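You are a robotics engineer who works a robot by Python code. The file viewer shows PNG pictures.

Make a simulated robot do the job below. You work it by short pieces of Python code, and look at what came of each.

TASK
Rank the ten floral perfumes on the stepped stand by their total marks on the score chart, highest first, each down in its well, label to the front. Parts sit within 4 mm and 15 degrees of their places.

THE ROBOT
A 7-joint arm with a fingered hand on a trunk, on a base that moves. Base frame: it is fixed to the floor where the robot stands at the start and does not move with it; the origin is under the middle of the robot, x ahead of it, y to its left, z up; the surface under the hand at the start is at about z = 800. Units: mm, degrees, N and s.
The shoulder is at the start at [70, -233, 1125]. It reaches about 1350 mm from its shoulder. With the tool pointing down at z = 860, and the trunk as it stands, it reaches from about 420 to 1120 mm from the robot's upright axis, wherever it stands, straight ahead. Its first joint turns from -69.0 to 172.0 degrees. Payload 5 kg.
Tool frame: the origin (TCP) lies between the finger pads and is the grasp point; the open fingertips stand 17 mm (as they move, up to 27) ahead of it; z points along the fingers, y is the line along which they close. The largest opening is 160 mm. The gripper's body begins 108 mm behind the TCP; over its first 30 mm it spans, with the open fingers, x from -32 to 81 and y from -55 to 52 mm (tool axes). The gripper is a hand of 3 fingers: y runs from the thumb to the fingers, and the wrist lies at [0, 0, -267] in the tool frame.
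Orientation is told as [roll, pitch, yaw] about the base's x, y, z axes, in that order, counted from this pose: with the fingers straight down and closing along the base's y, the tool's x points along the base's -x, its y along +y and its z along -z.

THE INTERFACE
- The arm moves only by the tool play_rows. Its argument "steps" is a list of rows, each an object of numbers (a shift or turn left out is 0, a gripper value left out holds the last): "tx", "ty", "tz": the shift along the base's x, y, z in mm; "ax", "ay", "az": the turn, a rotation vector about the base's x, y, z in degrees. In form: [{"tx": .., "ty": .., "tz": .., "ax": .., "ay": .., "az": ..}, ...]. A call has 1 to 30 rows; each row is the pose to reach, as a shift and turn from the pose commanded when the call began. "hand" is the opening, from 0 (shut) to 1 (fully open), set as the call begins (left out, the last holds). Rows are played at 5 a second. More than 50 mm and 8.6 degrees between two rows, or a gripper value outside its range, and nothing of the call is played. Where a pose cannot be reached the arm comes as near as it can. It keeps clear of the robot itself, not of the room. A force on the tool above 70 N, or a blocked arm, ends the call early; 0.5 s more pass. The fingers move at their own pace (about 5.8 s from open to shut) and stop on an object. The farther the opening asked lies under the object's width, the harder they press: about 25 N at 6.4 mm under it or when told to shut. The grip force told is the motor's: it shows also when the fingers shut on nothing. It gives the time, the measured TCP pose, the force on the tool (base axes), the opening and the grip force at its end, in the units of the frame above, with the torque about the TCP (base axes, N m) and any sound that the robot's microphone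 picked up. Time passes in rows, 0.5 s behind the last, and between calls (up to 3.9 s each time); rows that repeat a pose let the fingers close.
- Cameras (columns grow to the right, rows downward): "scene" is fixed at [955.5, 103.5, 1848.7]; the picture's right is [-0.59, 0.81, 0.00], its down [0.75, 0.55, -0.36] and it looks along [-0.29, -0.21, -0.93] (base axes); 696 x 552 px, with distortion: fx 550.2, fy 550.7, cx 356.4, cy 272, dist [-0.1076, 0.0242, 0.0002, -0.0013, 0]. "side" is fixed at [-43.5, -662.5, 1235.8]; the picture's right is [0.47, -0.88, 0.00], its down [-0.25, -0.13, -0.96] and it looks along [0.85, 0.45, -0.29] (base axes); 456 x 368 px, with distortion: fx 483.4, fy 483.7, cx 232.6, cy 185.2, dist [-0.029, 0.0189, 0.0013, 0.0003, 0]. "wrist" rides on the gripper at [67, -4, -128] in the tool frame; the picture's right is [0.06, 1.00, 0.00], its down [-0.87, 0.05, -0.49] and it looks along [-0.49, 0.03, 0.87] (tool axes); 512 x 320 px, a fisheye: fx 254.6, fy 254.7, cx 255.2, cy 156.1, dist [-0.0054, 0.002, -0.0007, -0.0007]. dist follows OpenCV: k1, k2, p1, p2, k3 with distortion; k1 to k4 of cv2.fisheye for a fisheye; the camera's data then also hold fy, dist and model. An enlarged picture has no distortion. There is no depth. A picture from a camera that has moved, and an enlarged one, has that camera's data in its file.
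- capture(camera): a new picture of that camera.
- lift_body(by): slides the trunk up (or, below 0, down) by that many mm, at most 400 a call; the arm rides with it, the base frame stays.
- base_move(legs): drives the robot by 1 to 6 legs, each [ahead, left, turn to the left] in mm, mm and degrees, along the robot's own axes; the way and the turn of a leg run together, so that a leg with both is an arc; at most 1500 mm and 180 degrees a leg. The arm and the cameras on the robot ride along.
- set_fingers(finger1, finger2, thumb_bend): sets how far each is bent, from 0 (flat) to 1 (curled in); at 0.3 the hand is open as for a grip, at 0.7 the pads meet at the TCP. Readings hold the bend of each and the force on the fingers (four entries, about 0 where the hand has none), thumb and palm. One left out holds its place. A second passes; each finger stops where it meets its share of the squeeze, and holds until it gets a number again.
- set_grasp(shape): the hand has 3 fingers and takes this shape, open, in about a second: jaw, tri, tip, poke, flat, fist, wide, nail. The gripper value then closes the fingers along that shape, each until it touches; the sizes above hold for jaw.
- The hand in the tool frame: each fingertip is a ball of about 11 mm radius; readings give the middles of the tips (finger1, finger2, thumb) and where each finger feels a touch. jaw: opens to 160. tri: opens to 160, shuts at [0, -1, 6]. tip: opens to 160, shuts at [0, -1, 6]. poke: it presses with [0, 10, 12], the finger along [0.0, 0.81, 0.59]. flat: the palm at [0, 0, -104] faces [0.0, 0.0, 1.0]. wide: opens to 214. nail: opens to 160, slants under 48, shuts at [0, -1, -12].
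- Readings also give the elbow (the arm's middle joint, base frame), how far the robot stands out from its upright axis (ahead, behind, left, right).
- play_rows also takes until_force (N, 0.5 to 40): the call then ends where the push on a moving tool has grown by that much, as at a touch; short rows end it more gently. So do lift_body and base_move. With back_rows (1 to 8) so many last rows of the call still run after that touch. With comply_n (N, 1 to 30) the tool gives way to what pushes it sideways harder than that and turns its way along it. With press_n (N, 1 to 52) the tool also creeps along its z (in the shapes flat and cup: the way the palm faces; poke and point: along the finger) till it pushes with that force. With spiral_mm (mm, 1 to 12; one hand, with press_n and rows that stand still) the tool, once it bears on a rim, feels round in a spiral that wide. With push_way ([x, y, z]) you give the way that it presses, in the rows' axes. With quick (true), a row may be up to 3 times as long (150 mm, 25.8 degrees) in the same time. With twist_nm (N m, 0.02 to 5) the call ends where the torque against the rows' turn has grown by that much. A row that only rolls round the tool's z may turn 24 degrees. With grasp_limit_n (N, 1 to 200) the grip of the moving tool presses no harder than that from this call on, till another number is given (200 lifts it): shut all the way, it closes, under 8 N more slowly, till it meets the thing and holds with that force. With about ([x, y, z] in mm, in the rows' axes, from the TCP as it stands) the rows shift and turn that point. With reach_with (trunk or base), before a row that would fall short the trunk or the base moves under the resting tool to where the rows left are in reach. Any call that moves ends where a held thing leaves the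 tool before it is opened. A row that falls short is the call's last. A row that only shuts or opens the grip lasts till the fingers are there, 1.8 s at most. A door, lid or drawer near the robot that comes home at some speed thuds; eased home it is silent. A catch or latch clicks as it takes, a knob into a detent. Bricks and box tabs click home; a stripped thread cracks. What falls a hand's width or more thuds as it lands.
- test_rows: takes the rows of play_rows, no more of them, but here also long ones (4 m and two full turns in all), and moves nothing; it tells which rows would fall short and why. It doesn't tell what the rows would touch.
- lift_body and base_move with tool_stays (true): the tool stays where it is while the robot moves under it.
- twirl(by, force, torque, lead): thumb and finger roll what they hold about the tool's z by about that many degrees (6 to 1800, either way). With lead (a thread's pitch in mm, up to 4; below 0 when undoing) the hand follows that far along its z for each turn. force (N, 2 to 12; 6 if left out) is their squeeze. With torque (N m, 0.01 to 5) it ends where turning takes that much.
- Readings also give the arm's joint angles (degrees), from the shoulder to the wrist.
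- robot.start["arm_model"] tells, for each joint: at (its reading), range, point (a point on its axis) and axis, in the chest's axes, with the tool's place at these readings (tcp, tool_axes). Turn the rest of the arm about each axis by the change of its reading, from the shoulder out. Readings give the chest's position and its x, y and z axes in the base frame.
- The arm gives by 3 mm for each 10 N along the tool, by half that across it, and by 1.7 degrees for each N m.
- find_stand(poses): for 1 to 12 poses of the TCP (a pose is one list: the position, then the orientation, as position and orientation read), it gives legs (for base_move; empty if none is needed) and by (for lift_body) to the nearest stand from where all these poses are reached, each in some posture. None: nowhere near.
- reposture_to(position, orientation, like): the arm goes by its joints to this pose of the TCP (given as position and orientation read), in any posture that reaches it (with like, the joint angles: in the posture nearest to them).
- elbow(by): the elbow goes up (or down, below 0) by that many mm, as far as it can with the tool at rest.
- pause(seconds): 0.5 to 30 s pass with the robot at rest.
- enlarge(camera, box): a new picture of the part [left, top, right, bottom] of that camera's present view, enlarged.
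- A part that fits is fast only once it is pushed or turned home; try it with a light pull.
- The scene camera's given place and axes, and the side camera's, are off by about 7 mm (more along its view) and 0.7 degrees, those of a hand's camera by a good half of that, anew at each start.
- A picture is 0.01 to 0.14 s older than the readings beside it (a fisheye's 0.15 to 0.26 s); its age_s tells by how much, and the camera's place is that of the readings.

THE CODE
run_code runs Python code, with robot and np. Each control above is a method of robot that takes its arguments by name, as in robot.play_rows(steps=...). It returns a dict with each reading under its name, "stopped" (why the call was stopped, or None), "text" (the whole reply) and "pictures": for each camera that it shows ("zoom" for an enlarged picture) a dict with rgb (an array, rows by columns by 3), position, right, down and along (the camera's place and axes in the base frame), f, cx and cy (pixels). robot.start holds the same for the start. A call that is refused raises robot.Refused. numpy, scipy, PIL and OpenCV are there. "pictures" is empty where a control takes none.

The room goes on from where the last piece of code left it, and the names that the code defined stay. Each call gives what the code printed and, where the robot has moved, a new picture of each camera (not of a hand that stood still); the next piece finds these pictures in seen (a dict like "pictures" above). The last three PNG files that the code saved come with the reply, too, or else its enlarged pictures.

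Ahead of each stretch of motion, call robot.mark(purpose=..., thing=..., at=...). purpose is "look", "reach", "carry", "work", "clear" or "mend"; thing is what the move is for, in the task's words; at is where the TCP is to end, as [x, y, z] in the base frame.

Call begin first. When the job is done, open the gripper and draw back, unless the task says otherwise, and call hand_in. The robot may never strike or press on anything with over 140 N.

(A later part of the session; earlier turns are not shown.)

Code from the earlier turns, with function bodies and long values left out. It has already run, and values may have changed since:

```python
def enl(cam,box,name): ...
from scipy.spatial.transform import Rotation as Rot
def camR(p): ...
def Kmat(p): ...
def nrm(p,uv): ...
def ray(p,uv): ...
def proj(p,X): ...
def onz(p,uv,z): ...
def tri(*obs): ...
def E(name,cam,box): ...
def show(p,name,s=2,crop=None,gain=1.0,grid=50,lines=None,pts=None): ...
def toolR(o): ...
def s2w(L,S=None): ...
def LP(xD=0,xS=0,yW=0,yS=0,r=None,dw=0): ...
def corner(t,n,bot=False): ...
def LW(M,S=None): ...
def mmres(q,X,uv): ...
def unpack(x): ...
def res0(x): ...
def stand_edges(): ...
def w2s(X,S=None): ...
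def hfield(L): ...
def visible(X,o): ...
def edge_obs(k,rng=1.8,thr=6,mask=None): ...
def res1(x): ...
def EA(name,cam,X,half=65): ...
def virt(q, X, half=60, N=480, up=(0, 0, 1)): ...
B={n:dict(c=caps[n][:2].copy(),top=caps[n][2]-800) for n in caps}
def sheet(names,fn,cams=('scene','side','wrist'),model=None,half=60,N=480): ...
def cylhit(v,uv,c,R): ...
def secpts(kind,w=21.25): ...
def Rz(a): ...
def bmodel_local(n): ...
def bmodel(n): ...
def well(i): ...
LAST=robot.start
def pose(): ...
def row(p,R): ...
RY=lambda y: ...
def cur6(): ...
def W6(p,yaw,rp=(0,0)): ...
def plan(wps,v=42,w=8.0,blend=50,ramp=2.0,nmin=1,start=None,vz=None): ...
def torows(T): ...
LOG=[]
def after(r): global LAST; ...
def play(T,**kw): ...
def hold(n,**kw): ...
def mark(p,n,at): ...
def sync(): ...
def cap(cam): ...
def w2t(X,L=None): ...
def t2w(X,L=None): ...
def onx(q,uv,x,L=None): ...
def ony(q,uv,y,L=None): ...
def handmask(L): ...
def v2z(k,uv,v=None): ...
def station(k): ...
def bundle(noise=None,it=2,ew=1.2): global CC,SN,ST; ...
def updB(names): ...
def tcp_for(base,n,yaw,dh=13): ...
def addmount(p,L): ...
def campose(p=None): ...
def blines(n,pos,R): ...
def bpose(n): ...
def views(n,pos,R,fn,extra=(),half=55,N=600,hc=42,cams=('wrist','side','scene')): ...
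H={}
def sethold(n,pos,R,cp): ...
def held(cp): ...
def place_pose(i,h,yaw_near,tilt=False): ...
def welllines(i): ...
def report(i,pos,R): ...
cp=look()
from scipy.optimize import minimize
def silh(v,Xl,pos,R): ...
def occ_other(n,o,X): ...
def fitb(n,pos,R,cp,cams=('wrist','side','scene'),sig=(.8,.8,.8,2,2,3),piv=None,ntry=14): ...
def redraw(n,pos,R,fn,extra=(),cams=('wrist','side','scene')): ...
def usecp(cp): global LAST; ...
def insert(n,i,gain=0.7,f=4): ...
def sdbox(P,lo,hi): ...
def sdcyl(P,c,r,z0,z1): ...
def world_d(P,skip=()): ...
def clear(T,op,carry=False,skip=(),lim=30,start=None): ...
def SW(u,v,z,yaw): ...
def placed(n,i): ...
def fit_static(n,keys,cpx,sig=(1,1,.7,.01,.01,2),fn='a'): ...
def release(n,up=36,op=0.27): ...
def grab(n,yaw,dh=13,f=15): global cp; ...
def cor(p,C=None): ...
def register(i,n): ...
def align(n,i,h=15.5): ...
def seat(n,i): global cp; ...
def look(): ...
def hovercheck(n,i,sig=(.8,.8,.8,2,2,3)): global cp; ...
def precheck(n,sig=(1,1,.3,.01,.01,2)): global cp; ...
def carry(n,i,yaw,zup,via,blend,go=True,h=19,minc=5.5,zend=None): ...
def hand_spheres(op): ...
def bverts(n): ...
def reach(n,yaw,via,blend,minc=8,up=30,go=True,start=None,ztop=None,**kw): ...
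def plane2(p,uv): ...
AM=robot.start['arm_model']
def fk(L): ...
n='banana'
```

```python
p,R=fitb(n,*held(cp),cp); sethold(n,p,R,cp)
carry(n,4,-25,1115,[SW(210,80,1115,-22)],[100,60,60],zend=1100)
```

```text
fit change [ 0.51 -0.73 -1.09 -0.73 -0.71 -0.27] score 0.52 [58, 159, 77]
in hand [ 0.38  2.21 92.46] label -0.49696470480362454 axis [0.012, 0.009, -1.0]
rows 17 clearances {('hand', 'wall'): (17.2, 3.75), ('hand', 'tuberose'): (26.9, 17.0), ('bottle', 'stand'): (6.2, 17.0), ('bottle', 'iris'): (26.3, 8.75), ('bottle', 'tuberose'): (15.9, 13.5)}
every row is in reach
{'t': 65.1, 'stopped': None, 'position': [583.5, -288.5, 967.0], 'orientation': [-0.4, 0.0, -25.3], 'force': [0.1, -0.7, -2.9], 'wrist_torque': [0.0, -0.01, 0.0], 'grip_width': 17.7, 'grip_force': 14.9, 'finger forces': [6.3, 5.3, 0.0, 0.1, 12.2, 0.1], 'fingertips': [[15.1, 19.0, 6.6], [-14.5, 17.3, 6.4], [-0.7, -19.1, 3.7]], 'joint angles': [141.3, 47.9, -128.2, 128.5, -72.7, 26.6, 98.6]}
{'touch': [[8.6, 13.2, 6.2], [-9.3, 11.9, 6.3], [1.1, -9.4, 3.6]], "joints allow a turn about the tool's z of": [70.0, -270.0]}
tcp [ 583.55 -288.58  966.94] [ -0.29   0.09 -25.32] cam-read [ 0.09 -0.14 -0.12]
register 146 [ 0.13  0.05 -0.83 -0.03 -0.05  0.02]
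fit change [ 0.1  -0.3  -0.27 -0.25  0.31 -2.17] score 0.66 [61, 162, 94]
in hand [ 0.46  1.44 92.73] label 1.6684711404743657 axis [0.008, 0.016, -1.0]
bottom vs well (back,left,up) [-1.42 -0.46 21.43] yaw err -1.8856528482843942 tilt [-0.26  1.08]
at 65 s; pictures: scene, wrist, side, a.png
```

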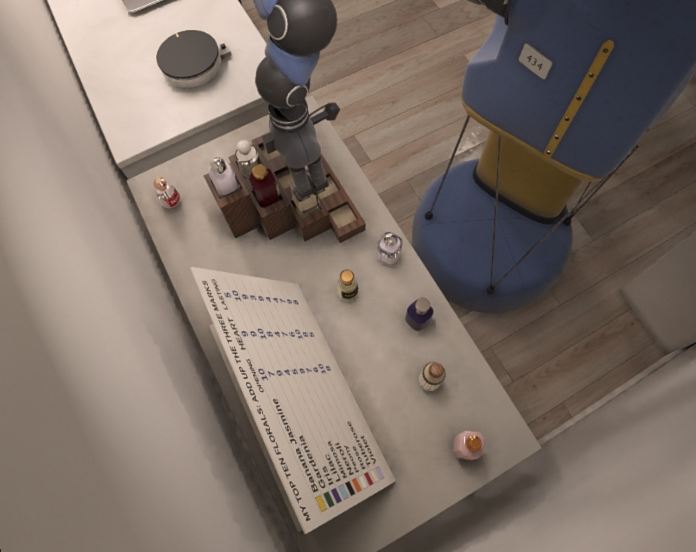

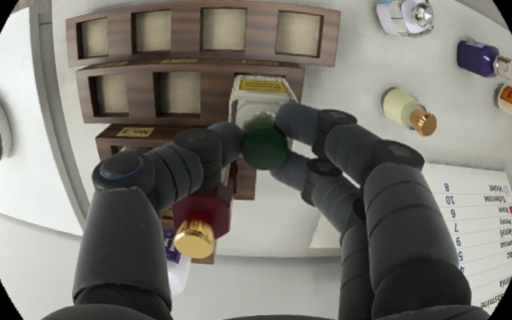

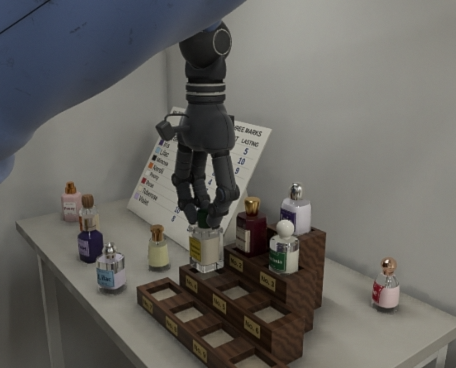

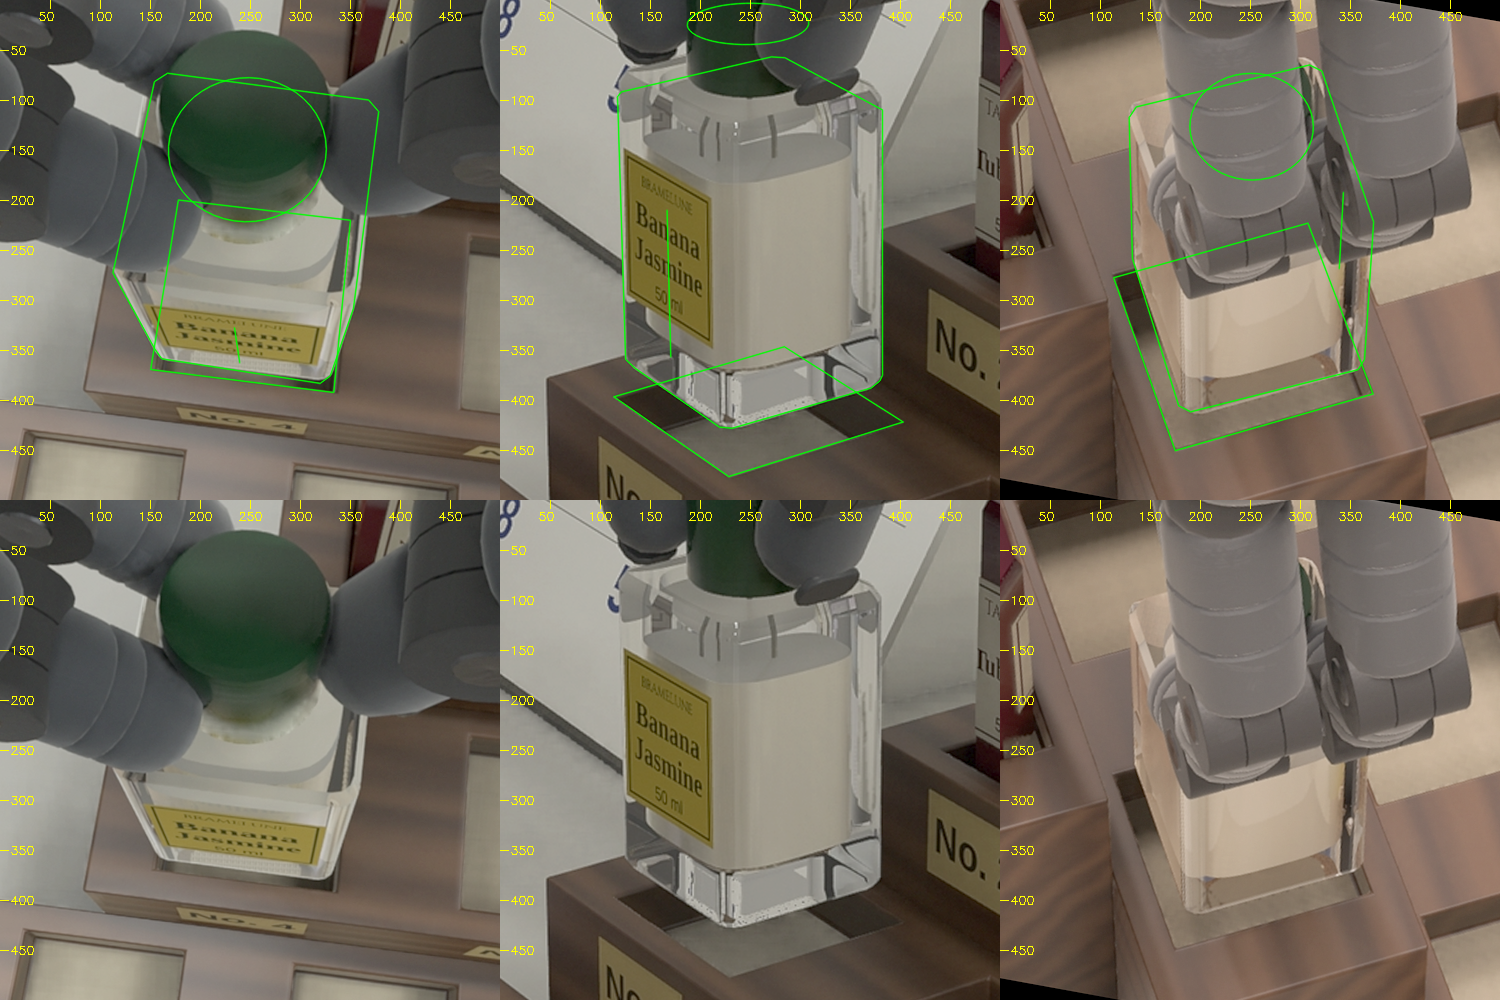

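```python
e=align('banana',4)
if e<1.5: seat('banana',4)
```

```text
{'t': 66.3, 'stopped': None, 'position': [585.2, -290.6, 960.9], 'orientation': [0.8, 0.5, -23.4], 'force': [0.2, -0.6, -0.6], 'wrist_torque': [0.02, -0.01, -0.01], 'grip_width': 17.7, 'grip_force': 15.0, 'finger forces': [6.4, 5.3, 0.0, 0.0, 12.2, 0.0], 'fingertips': [[15.1, 19.0, 6.6], [-14.5, 17.3, 6.4], [-0.7, -19.1, 3.7]], 'joint angles': [140.8, 49.1, -128.5, 128.5, -72.1, 26.1, 96.1]}
{'touch': [[9.2, 13.4, 5.6], [-9.1, 11.9, 6.2], [1.1, -9.7, 4.0]], "joints allow a turn about the tool's z of": [70.0, -270.0]}
tcp [ 585.33 -291.06  960.79] [  0.83   0.5  -23.42] cam-read [ 0.24 -0.83 -0.21]
register 164 [ 0.09 -0.43 -1.01 -0.13 -0.04  0.06]
fit change [-0.24 -0.04  0.    0.17 -0.14 -0.41] score 0.62 [61, 162, 101]
in hand [ 0.58  1.62 92.73] label 2.0764667046848686 axis [0.009, 0.012, -1.0]
bottom vs well (back,left,up) [-0.19 -0.55 15.11] yaw err -0.36765688780945993 tilt [ 0.11 -0.17]
{'t': 68.2, 'stopped': "stopped in row 7: the force on the tool changed by as much as was asked; the commanded pose now lies on the row's line, as far along as the tool got", 'position': [585.9, -290.7, 946.3], 'orientation': [0.8, 0.5, -23.4], 'force': [-1.0, 0.1, -0.6], 'wrist_torque': [-0.07, 0.01, -0.02], 'grip_width': 17.7, 'grip_force': 14.9, 'finger forces': [6.5, 5.5, 0.0, 0.1, 12.6, 0.1], 'fingertips': [[15.1, 19.0, 6.6], [-14.5, 17.3, 6.4], [-0.7, -19.1, 3.7]], 'joint angles': [139.4, 49.3, -128.5, 128.9, -71.6, 24.6, 96.5]}
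{'touch': [[8.5, 12.9, 6.6], [-9.1, 12.2, 5.8], [1.3, -10.7, 4.6]], "joints allow a turn about the tool's z of": [70.0, -270.0], 'stopped in row 7': "the force on the tool changed by as much as was asked; the commanded pose now lies on the row's line, as far along as the tool got"}
bottom above floor 0.17302251534772495
tcp [ 585.67 -290.95  945.92] [  0.79   0.51 -23.37] cam-read [-0.41 -0.45 -0.69]
bottom vs well (back,left,up) [ 1.17 -0.18 -0.21] yaw err -0.3760632819424359 tilt [-0.01 -0.11]
at 68 s; pictures: scene, wrist, side, a.png, b.png
```

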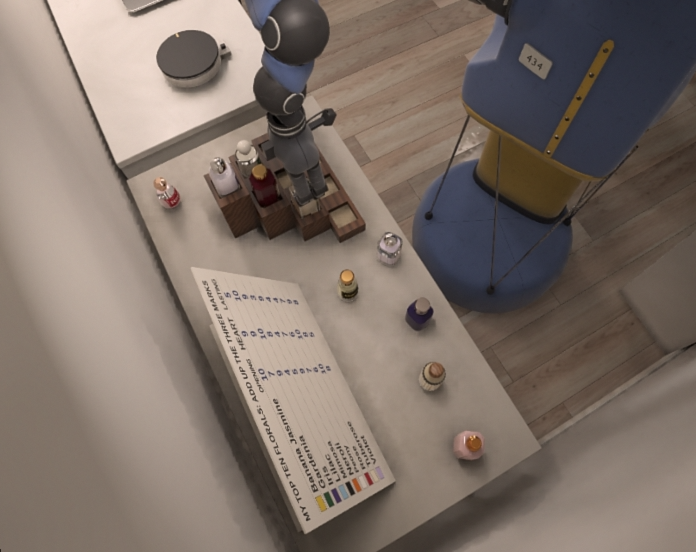

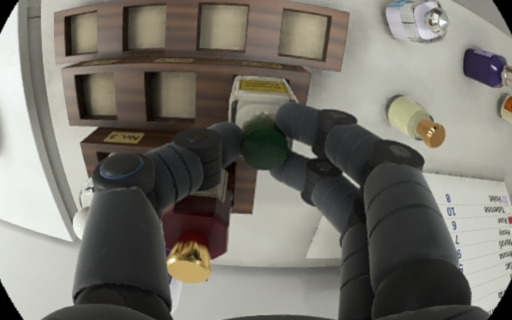

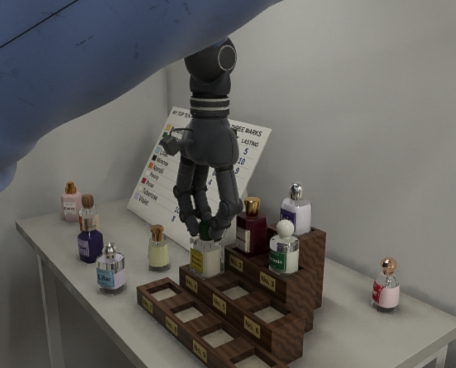

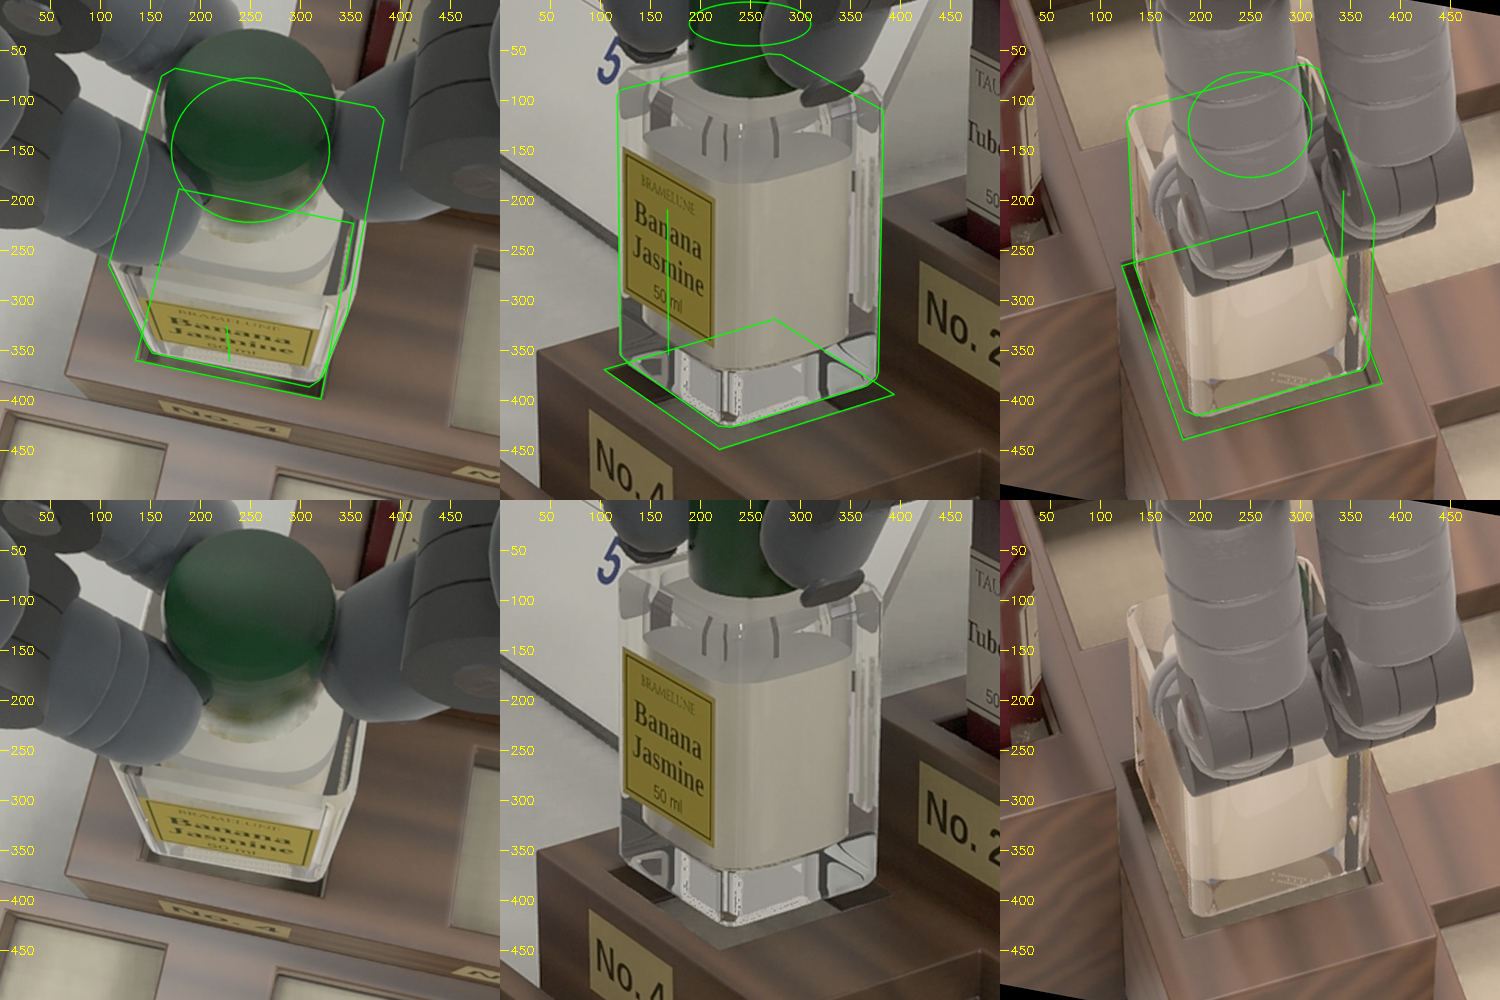

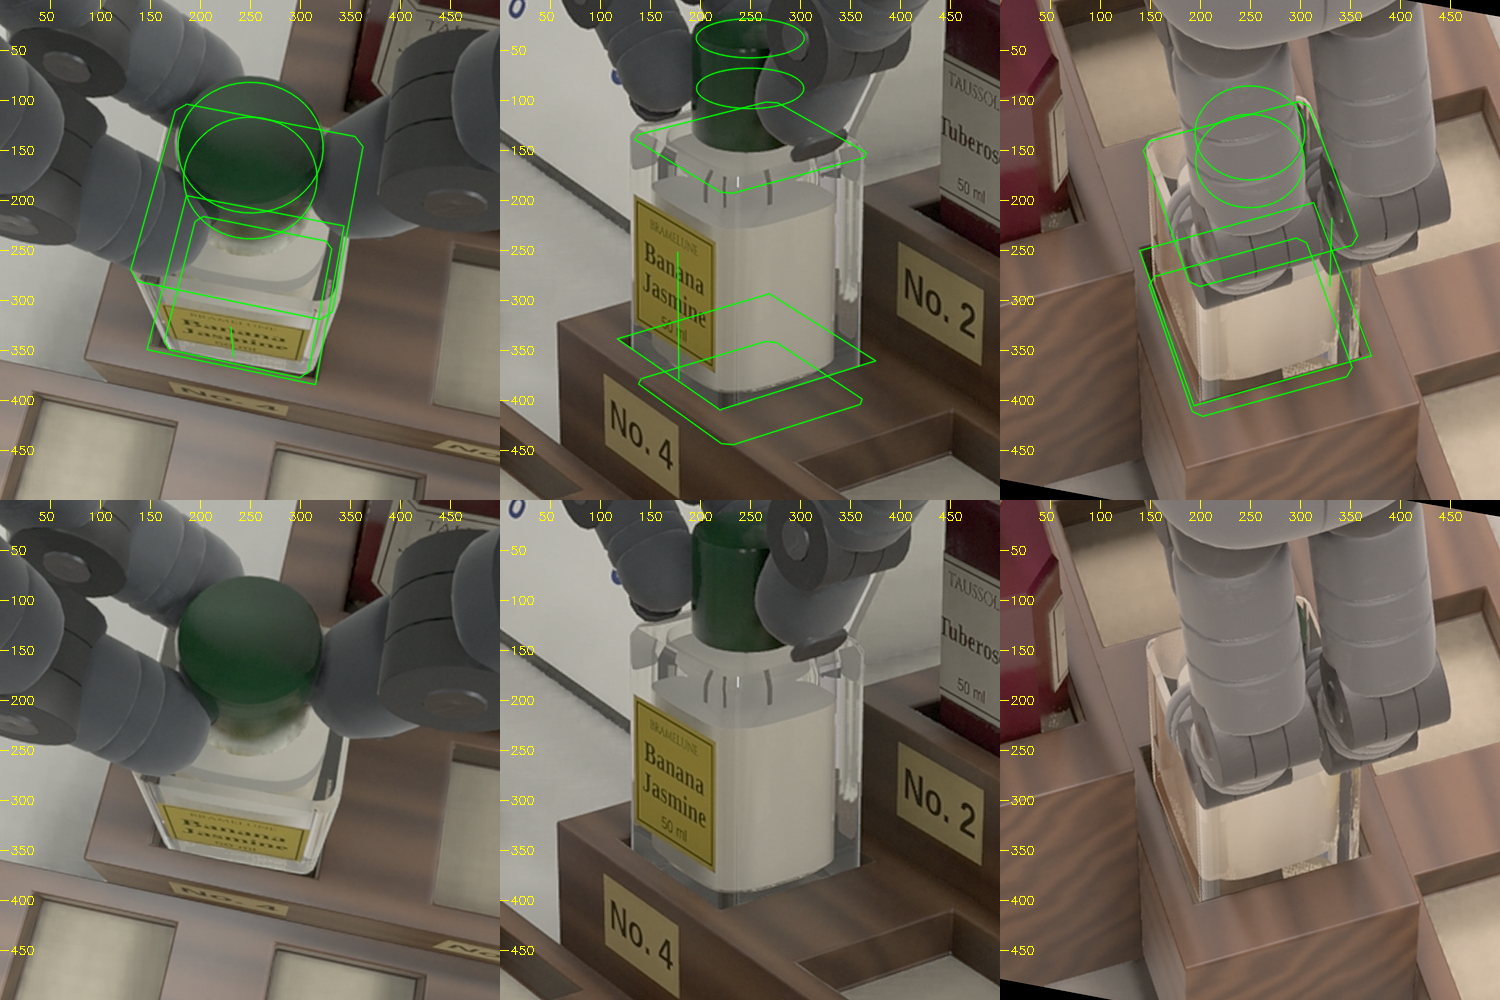

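```python
placed('banana',4); release('banana')
pp,ll=reach('rose',-76,[SW(98,76,1062,-25),SW(275,-75,1062,-70)],[40,50,30],ztop=1005)
```

```text
{'t': 71.3, 'stopped': None, 'position': [584.4, -291.2, 980.9], 'orientation': [0.8, 0.5, -23.4], 'force': [0.5, 0.1, 0.8], 'wrist_torque': [0.01, 0.01, -0.02], 'grip_width': 42.2, 'grip_force': 0.1, 'finger forces': [0.0, 0.0, 0.1, 0.1, 0.0, 0.0], 'fingertips': [[15.0, 32.7, 6.1], [-14.7, 31.8, 7.2], [0.4, -33.8, 4.8]], 'joint angles': [141.6, 49.1, -126.8, 127.7, -74.0, 28.1, 95.4]}
{"joints allow a turn about the tool's z of": [70.0, -260.0]}
rows 14 clearances {('hand', 'wall'): (22.3, 12.0), ('hand', 'iris'): (27.0, 6.75), ('hand', 'rose'): (13.7, 14.0), ('hand', 'banana'): (18.4, 0.0), ('hand', 'tuberose'): (27.1, 0.0)}
{'t': 74.4, 'stopped': None, 'position': [722.0, -559.2, 912.2], 'orientation': [-0.1, 0.1, -75.8], 'force': [-0.3, 0.8, 0.0], 'wrist_torque': [0.04, 0.03, 0.03], 'grip_width': 42.2, 'grip_force': 0.0, 'finger forces': [0.0, 0.0, 0.0, 0.1, 0.1, 0.0], 'fingertips': [[15.0, 32.7, 6.1], [-14.7, 31.8, 7.2], [0.4, -33.8, 4.8]], 'joint angles': [138.3, 56.2, -142.8, 98.7, -76.5, 22.6, 109.2]}
{"joints allow a turn about the tool's z of": [60.0, -280.0]}
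tcp [ 721.56 -558.08  913.43] [ -0.05   0.16 -75.81] cam-read [-0.81  2.04  2.24]
fit change [ 0.99 -1.87  0.03  0.   -0.    0.  ] score 0.63 [49]
rose [ 724.48 -558.65  799.83] 104.00035748653701 cap in tool [-1.37  2.73 35.6 ]
at 74 s; pictures: scene, wrist, side, a.png
```

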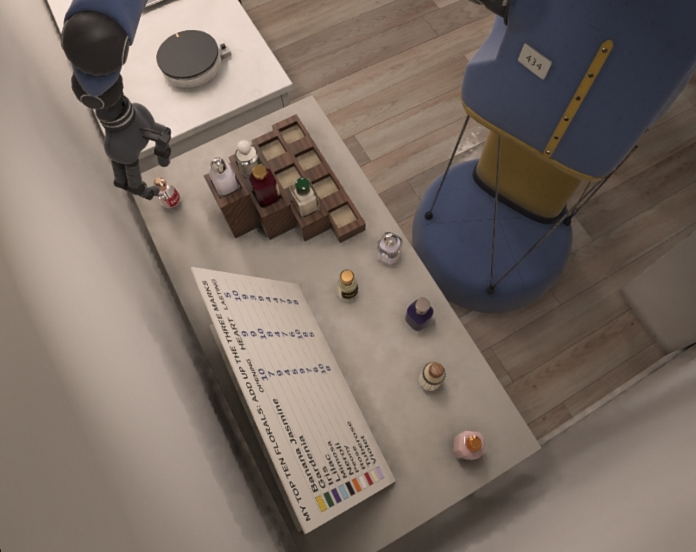

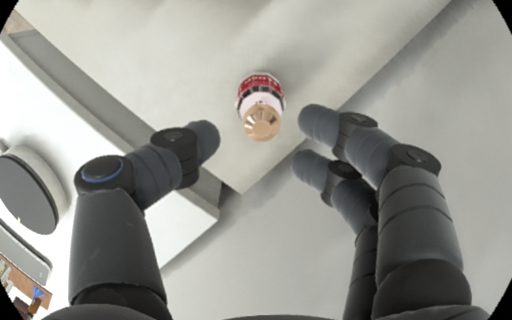

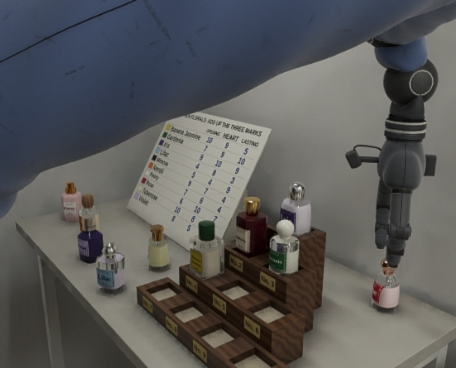

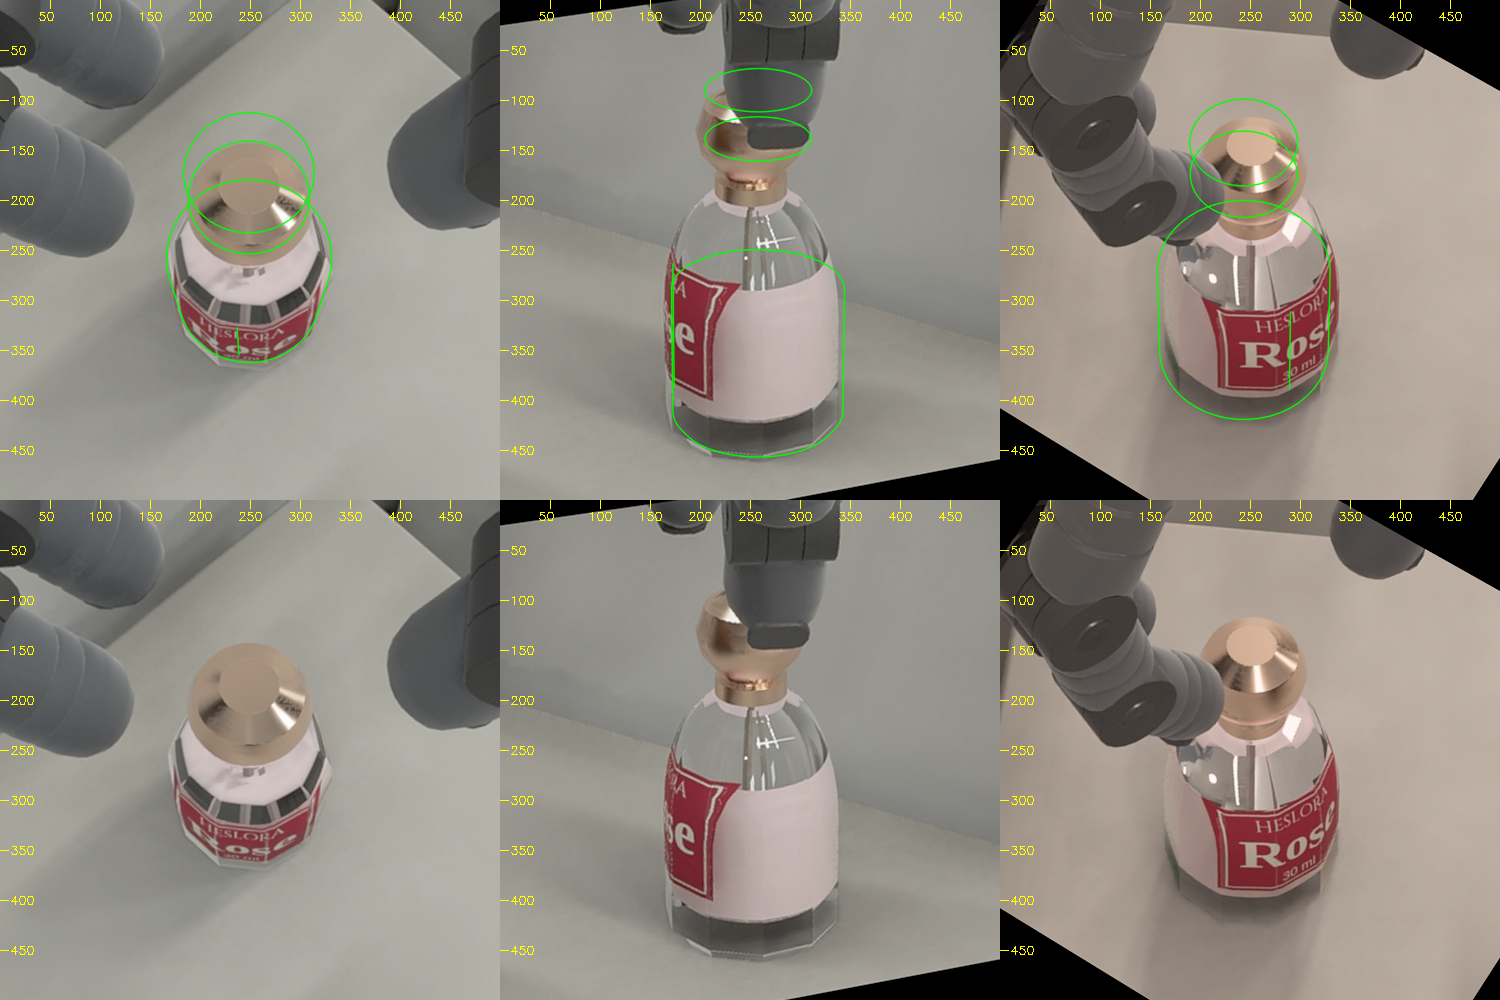

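```python
n='rose'; B[n].update(c=np.array([724.0,-557.3]),top=90.3,lab=105.5)
grab(n,-75,dh=12)
views(n,*held(cp),'a',N=500)
T=carry(n,5,-25,1090,[SW(190,-85,1090,-40)],[90,60,50],go=False,zend=1085)
x=place_pose(5,1,-25)
for op in (15,32,43): clear(x[None],op,skip=(n,),start=x)
```

```text
{'t': 75.7, 'stopped': None, 'position': [723.1, -555.2, 885.2], 'orientation': [0.1, -0.3, -75.3], 'force': [1.1, 0.2, -0.4], 'wrist_torque': [0.0, 0.03, 0.01], 'grip_width': 42.2, 'grip_force': 0.0, 'finger forces': [0.0, 0.0, 0.0, 0.0, 0.0, 0.0], 'fingertips': [[15.0, 32.7, 6.1], [-14.7, 31.8, 7.2], [0.4, -33.8, 4.8]], 'joint angles': [135.9, 56.7, -142.4, 99.5, -74.7, 20.3, 109.7]}
{"joints allow a turn about the tool's z of": [60.0, -280.0]}
{'t': 78.2, 'stopped': None, 'position': [723.0, -554.7, 885.5], 'orientation': [0.1, -0.3, -75.3], 'force': [-0.5, 0.4, -0.7], 'wrist_torque': [0.01, -0.01, -0.02], 'grip_width': 15.2, 'grip_force': 15.0, 'finger forces': [6.2, 7.2, 0.0, 0.1, 12.9, 0.0], 'fingertips': [[14.7, 19.2, 5.9], [-15.0, 18.1, 7.0], [0.6, -18.1, 3.6]], 'joint angles': [135.9, 56.7, -142.4, 99.5, -74.7, 20.3, 109.8]}
{'mean force': [0.04, -0.01, -0.03], 'touch': [[10.0, 13.8, 4.6], [-10.0, 13.1, 3.7], [1.3, -8.6, 2.6]], "joints allow a turn about the tool's z of": [60.0, -280.0]}
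tcp [ 722.95 -554.95  884.92] [  0.11  -0.27 -75.31] cam-read [-0.09 -0.46 -1.05]
in hand [-2.13  0.26 85.13] label -0.8048123310393528 axis [-0.005, 0.002, -1.0]
rows 17 clearances {('hand', 'wall'): (27.6, 4.0), ('hand', 'banana'): (23.7, 17.0), ('hand', 'tuberose'): (15.0, 17.0), ('bottle', 'stand'): (6.5, 17.0), ('bottle', 'gardenia'): (19.6, 12.25), ('bottle', 'tuberose'): (21.6, 13.5)}
would fall short: row 7, 8, 9 (row 7: joint 3, 5 at its end (1 is at the shoulder); short by 20.0 mm and 4.0 degrees; another posture of the arm reaches the last pose; with reach_with the robot looks for a place from which the rows are in reach)
rows 1 clearances {('hand', 'stand'): (25.1, 0.0), ('hand', 'gardenia'): (29.8, 1.0), ('hand', 'banana'): (17.0, 0.0), ('hand', 'tuberose'): (14.2, 1.0)}
rows 1 clearances {('hand', 'stand'): (25.1, 1.0), ('hand', 'gardenia'): (29.8, 1.0), ('hand', 'banana'): (10.9, 0.0), ('hand', 'tuberose'): (14.0, 0.0)}
rows 1 clearances {('hand', 'stand'): (25.0, 0.0), ('hand', 'gardenia'): (29.7, 0.0), ('hand', 'banana'): (7.0, 1.0), ('hand', 'tuberose'): (14.0, 1.0)}
at 78 s; pictures: scene, wrist, side, a.png
```

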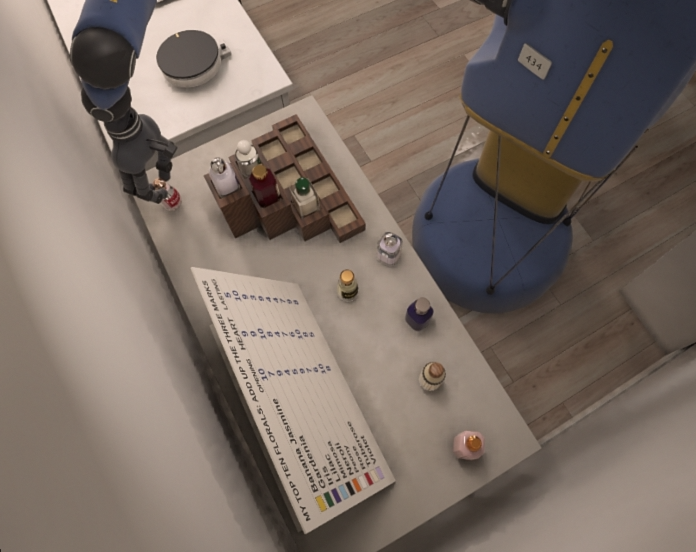

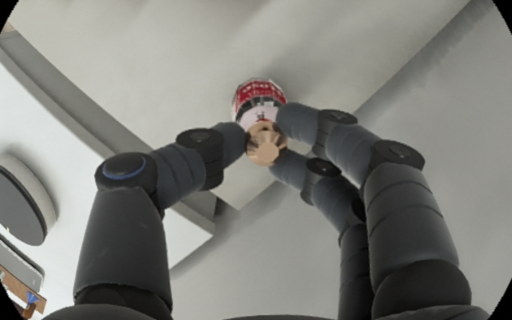

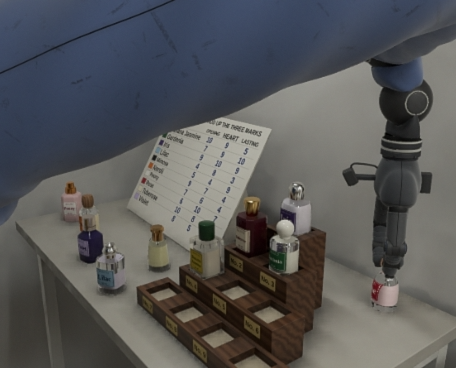

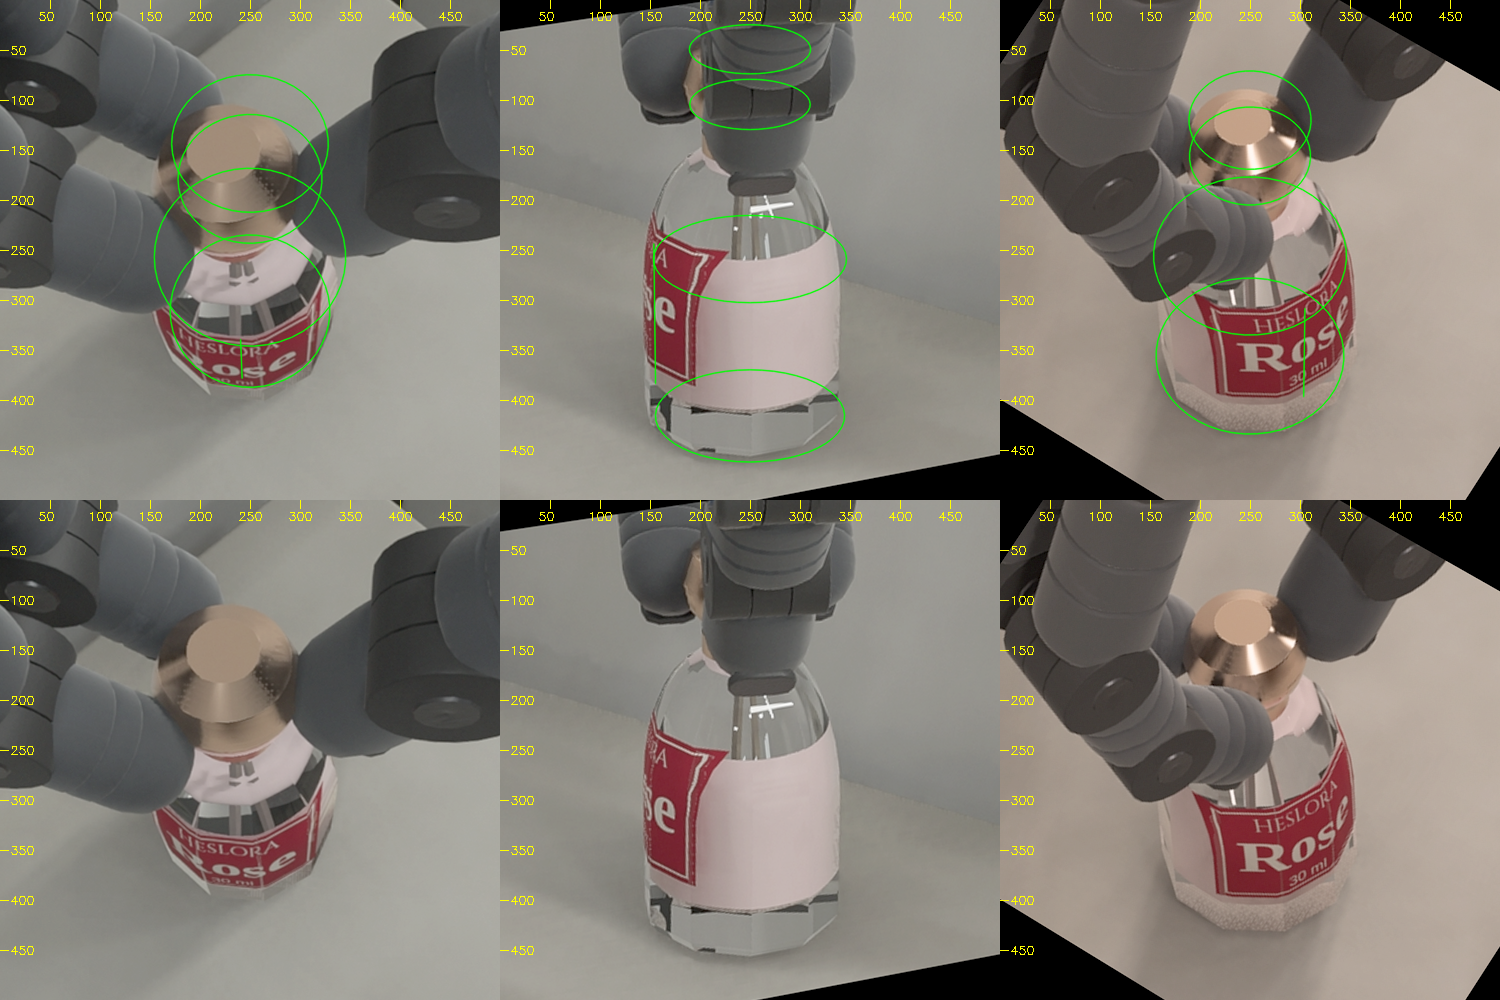

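```python
H['p']=np.array([-0.3,1.5,84.5])
p,R=fitb(n,*held(cp),cp,sig=(1.2,1.2,.8,2,2,.01)); redraw(n,p,R,'a'); sethold(n,p,R,cp)
T=carry(n,5,-25,985,[SW(170,-135,985,-45),SW(75,-100,985,-25)],[60,50,40,25],go=False,zend=990)
P=[list(np.r_[well(i)[:2],z,0,0,-25]) for i in (6,9,10) for z in (900,1010)]+[[784,227,890,0,0,26],[554,-104,880,0,0,8],[723,-555,1090,0,0,-75],list(SW(190,-85,1090,-40))]
print(robot.find_stand(poses=[[float(a) for a in p] for p in P])['text'])
for p in P[:6]: print(np.array(p),robot.test_rows(steps=torows([SW(170,-135,985,-45),np.array(p)]))['text'].split('\n')[0])
```

```text
fit change [-0.85 -0.22  1.21 -0.16  0.69  0.  ] score 0.52 [51, 102, 80]
in hand [-0.27 -0.33 83.28] label -0.804676646980259 axis [-0.005, 0.014, -1.0]
rows 14 clearances {('hand', 'wall'): (27.6, 1.75), ('hand', 'gardenia'): (24.6, 8.75), ('hand', 'banana'): (22.5, 14.0), ('hand', 'tuberose'): (12.8, 14.0), ('bottle', 'stand'): (6.3, 14.0), ('bottle', 'gardenia'): (25.2, 11.5), ('bottle', 'tuberose'): (22.4, 13.0)}
would fall short: row 7, 8, 9 (row 7: joint 3, 5 at its end (1 is at the shoulder); short by 29.0 mm and 6.0 degrees; another posture of the arm reaches the last pose; with reach_with the robot looks for a place from which the rows are in reach)
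legs: []
by: 0.0
[ 517.83 -429.67  900.      0.      0.    -25.  ] would fall short: row 1 (row 1: joint 3, 5 at its end (1 is at the shoulder); short by 35.0 mm and 5.0 degrees; another posture of the arm reaches the last pose; with reach_with the robot looks for a place from which the rows are in reach)
[ 517.83 -429.67 1010.      0.      0.    -25.  ] would fall short: row 1, 2 (row 1: joint 3, 5 at its end (1 is at the shoulder); short by 35.0 mm and 5.0 degrees; another posture of the arm reaches the last pose; with reach_with the robot looks for a place from which the rows are in reach)
[ 478.31 -367.72  900.      0.      0.    -25.  ] would fall short: row 1 (row 1: joint 3, 5 at its end (1 is at the shoulder); short by 35.0 mm and 5.0 degrees; another posture of the arm reaches the last pose; with reach_with the robot looks for a place from which the rows are in reach)
[ 478.31 -367.72 1010.      0.      0.    -25.  ] would fall short: row 1, 2 (row 1: joint 3, 5 at its end (1 is at the shoulder); short by 35.0 mm and 5.0 degrees; another posture of the arm reaches the last pose; with reach_with the robot looks for a place from which the rows are in reach)
[ 444.94 -439.02  900.      0.      0.    -25.  ] would fall short: row 1, 2 (row 1: joint 3, 5 at its end (1 is at the shoulder); short by 35.0 mm and 5.0 degrees; another posture of the arm reaches the last pose; with reach_with the robot looks for a place from which the rows are in reach)
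[ 444.94 -439.02 1010.      0.      0.    -25.  ] would fall short: row 1, 2 (row 1: joint 3, 5 at its end (1 is at the shoulder); short by 35.0 mm and 5.0 degrees; another posture of the arm reaches the last pose; with reach_with the robot looks for a place from which the rows are in reach)
at 78 s; pictures: scene, wrist, side, a.png
```

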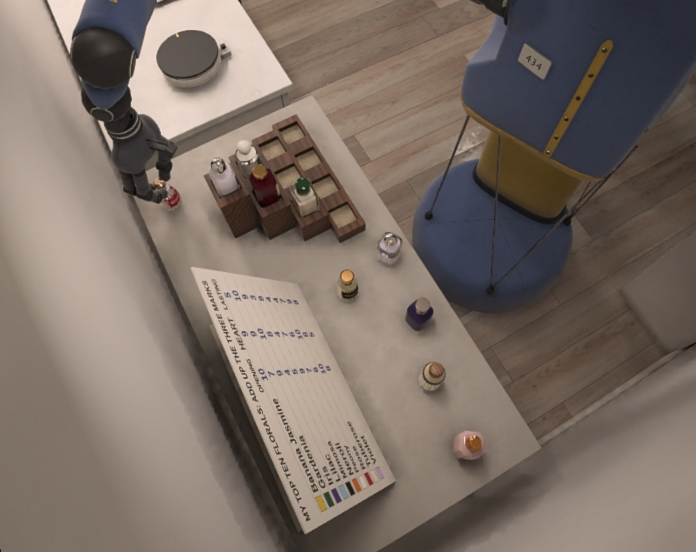

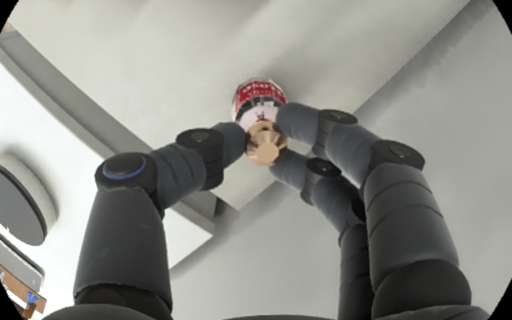

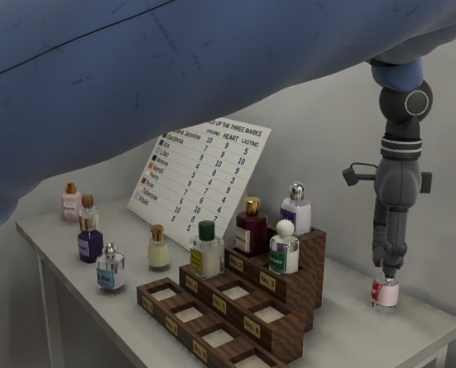

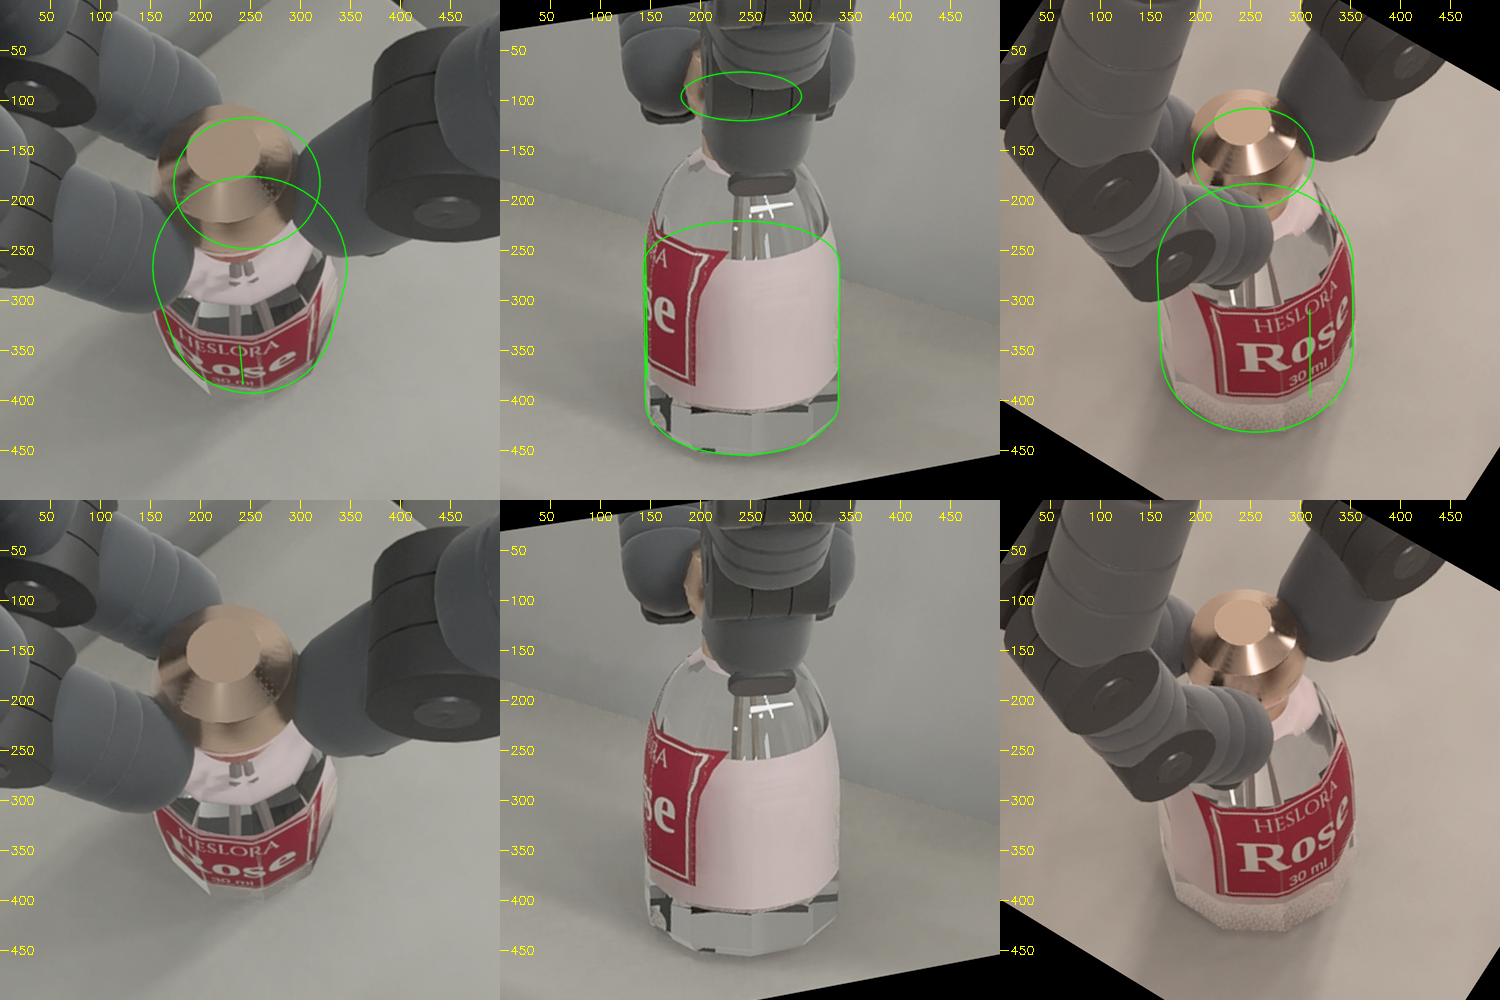

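```python
def fk2(qd):
    q=np.radians(np.array(qd)-AM['at']); P=np.array(AM['point']+[AM['tcp']],float); A=np.array(AM['axis']+AM['tool_axes'],float)
    for j in range(7):
        R=Rot.from_rotvec(A[j]*q[j]).as_matrix(); P[j+1:]=(P[j+1:]-P[j])@R.T+P[j]; A[j+1:]=A[j+1:]@R.T
    return P,A[7:].T
RG=np.array(AM['range'])
def margin(x,dz):
    tp=np.array(x[:3])-np.array(LAST['chest position'])-[5,0,dz-5]; Rt=toolR(x[3:])
    def eq(y):
        P,R=fk2(y[:7]); return np.r_[(P[-1]-tp)/10,np.degrees(Rot.from_matrix(R@Rt.T).as_rotvec())]
    q0=np.array([135,50,-135,110,-70,22,50-x[5]],float)
    r=minimize(lambda y:-y[7]+1e-3*((y[:7]-q0)**2).sum(),np.r_[q0,0],method='SLSQP',constraints=[dict(type='eq',fun=eq),dict(type='ineq',fun=lambda y:np.r_[y[:7]-RG[:,0]-y[7],RG[:,1]-y[:7]-y[7]])],options=dict(maxiter=80))
    return r.x
PP={'r985':SW(170,-135,985,-45),'r1090':SW(190,-85,1090,-40),'rose':W6([723,-555,1000],-75),'w5':W6(np.r_[well(5)[:2],940],-25),'w6':W6(np.r_[well(6)[:2],940],-25),'w6h':W6(np.r_[well(6)[:2],1000],-25),'w10':W6(np.r_[well(10)[:2],900],-25),'w10h':W6(np.r_[well(10)[:2],1030],-25),'peony':W6([784,227,890],26),'lilac':W6([554,-104,880],8)}
for dz in (0,110,200,300):
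    print(dz,{k:round(margin(x,dz)[7],1) for k,x in PP.items()})
print(margin(PP['w10'],200),margin(PP['r1090'],200))
```

```text
0 {'r985': np.float64(-1.3), 'r1090': np.float64(-0.0), 'rose': np.float64(3.1), 'w5': np.float64(10.4), 'w6': np.float64(3.9), 'w6h': np.float64(2.5), 'w10': np.float64(-0.1), 'w10h': np.float64(-3.8), 'peony': np.float64(17.1), 'lilac': np.float64(11.7)}
110 {'r985': np.float64(2.3), 'r1090': np.float64(3.1), 'rose': np.float64(7.4), 'w5': np.float64(11.1), 'w6': np.float64(7.3), 'w6h': np.float64(5.3), 'w10': np.float64(2.5), 'w10h': np.float64(-0.6), 'peony': np.float64(17.3), 'lilac': np.float64(12.4)}
200 {'r985': np.float64(6.6), 'r1090': np.float64(6.0), 'rose': np.float64(11.2), 'w5': np.float64(12.6), 'w6': np.float64(11.1), 'w6h': np.float64(8.4), 'w10': np.float64(5.3), 'w10h': np.float64(1.9), 'peony': np.float64(17.1), 'lilac': np.float64(15.3)}
300 {'r985': np.float64(12.9), 'r1090': np.float64(10.0), 'rose': np.float64(16.0), 'w5': np.float64(16.6), 'w6': np.float64(15.7), 'w6h': np.float64(13.0), 'w10': np.float64(10.8), 'w10h': np.float64(4.1), 'peony': np.float64(16.6), 'lilac': np.float64(20.7)}
[ 125.63   76.02 -141.67  138.67  -72.74   -6.75   82.84    5.33] [ 142.62   63.54 -141.02  120.33  -78.02   17.33   88.67    5.98]
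at 78 s; pictures: none, as the robot has not moved
```

```python
H['R']=Rot.from_rotvec([np.radians(1.6),0,0]).as_matrix()@H['R']; print(H['R'][:,2])
mark('carry','rose',place_pose(5,1,-25))
r=after(robot.lift_body(by=215)); assert not r['stopped']
cp=look()
def carry2(n,i,yaw,via,blend,h=19,minc=5.5,zend=None,go=True,tilt=False):
    tg=place_pose(i,h,yaw,tilt); up=tg.copy(); up[2]=zend or tg[2]+40
    T=plan(list(via)+[up,tg],blend=blend,ramp=2.5); b=clear(T,14,True)
    t=robot.test_rows(steps=torows(T[:30]))['text']; print(t.split('\n')[0])
    if not go: return T
    assert min(v[0] for v in b.values())>minc and t.startswith('every row')
    mark('carry',n,place_pose(i,1,yaw)); r=play(T); hovercheck(n,i)
carry2('rose',5,-25,[SW(190,-85,1098,-40)],[60,50],zend=1090,h=20)
```

```text
[-0.01  0.04 -1.  ]
{'t': 81.5, 'stopped': None, 'position': [722.0, -557.3, 1100.9], 'orientation': [0.1, -0.3, -75.3], 'force': [1.1, -0.1, -1.2], 'wrist_torque': [0.02, 0.02, 0.0], 'grip_width': 15.1, 'grip_force': 15.1, 'finger forces': [6.2, 7.1, 0.1, 0.1, 12.9, 0.1], 'fingertips': [[14.7, 19.2, 5.9], [-15.0, 18.1, 7.0], [0.6, -18.1, 3.6]], 'joint angles': [136.3, 56.5, -143.0, 99.7, -74.3, 20.5, 110.0]}
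{'touch': [[10.5, 13.4, 4.6], [-9.7, 11.8, 4.5], [1.0, -9.2, 1.4]]}
tcp [ 722.41 -556.64 1100.04] [  0.06  -0.32 -75.35] cam-read [ 0.74  1.19 -1.56]
rows 13 clearances {('hand', 'wall'): (27.5, 0.0), ('hand', 'banana'): (22.9, 13.0), ('hand', 'tuberose'): (13.0, 13.0), ('bottle', 'stand'): (6.7, 13.0), ('bottle', 'gardenia'): (26.5, 8.5), ('bottle', 'tuberose'): (21.8, 13.0)}
every row is in reach
{'t': 85.3, 'stopped': None, 'position': [550.8, -357.8, 956.3], 'orientation': [0.0, 0.1, -25.6], 'force': [0.7, 0.2, -1.6], 'wrist_torque': [-0.03, 0.01, 0.0], 'grip_width': 13.8, 'grip_force': 14.9, 'finger forces': [6.3, 7.1, 0.1, 0.1, 12.6, 0.0], 'fingertips': [[14.7, 19.2, 5.9], [-15.3, 17.0, 6.1], [-0.7, -18.1, 4.6]], 'joint angles': [121.1, 58.4, -133.1, 131.5, -67.9, 1.3, 92.9]}
{'touch': [[9.2, 13.3, 3.9], [-9.6, 12.5, 4.2], [1.1, -10.5, 3.2]], "joints allow a turn about the tool's z of": [80.0, -260.0]}
tcp [ 551.6  -357.88  956.91] [  0.08   0.09 -25.61] cam-read [ 1.46 -0.15  1.11]
register 145 [-0.31 -0.52 -1.56 -0.11  0.07  0.05]
fit change [-0.73  0.75 -0.87  2.49 -0.81  0.  ] score 0.61 [51, 103, 60]
in hand [ 1.18  3.54 84.21] label -0.8257162273320694 axis [-0.011, -0.003, -1.0]
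bottom vs well (back,left,up) [-2.04  3.9  20.74] yaw err 0.30428121258006513 tilt [ 0.82 -0.25]
at 85 s; pictures: scene, wrist, side, a.png
```

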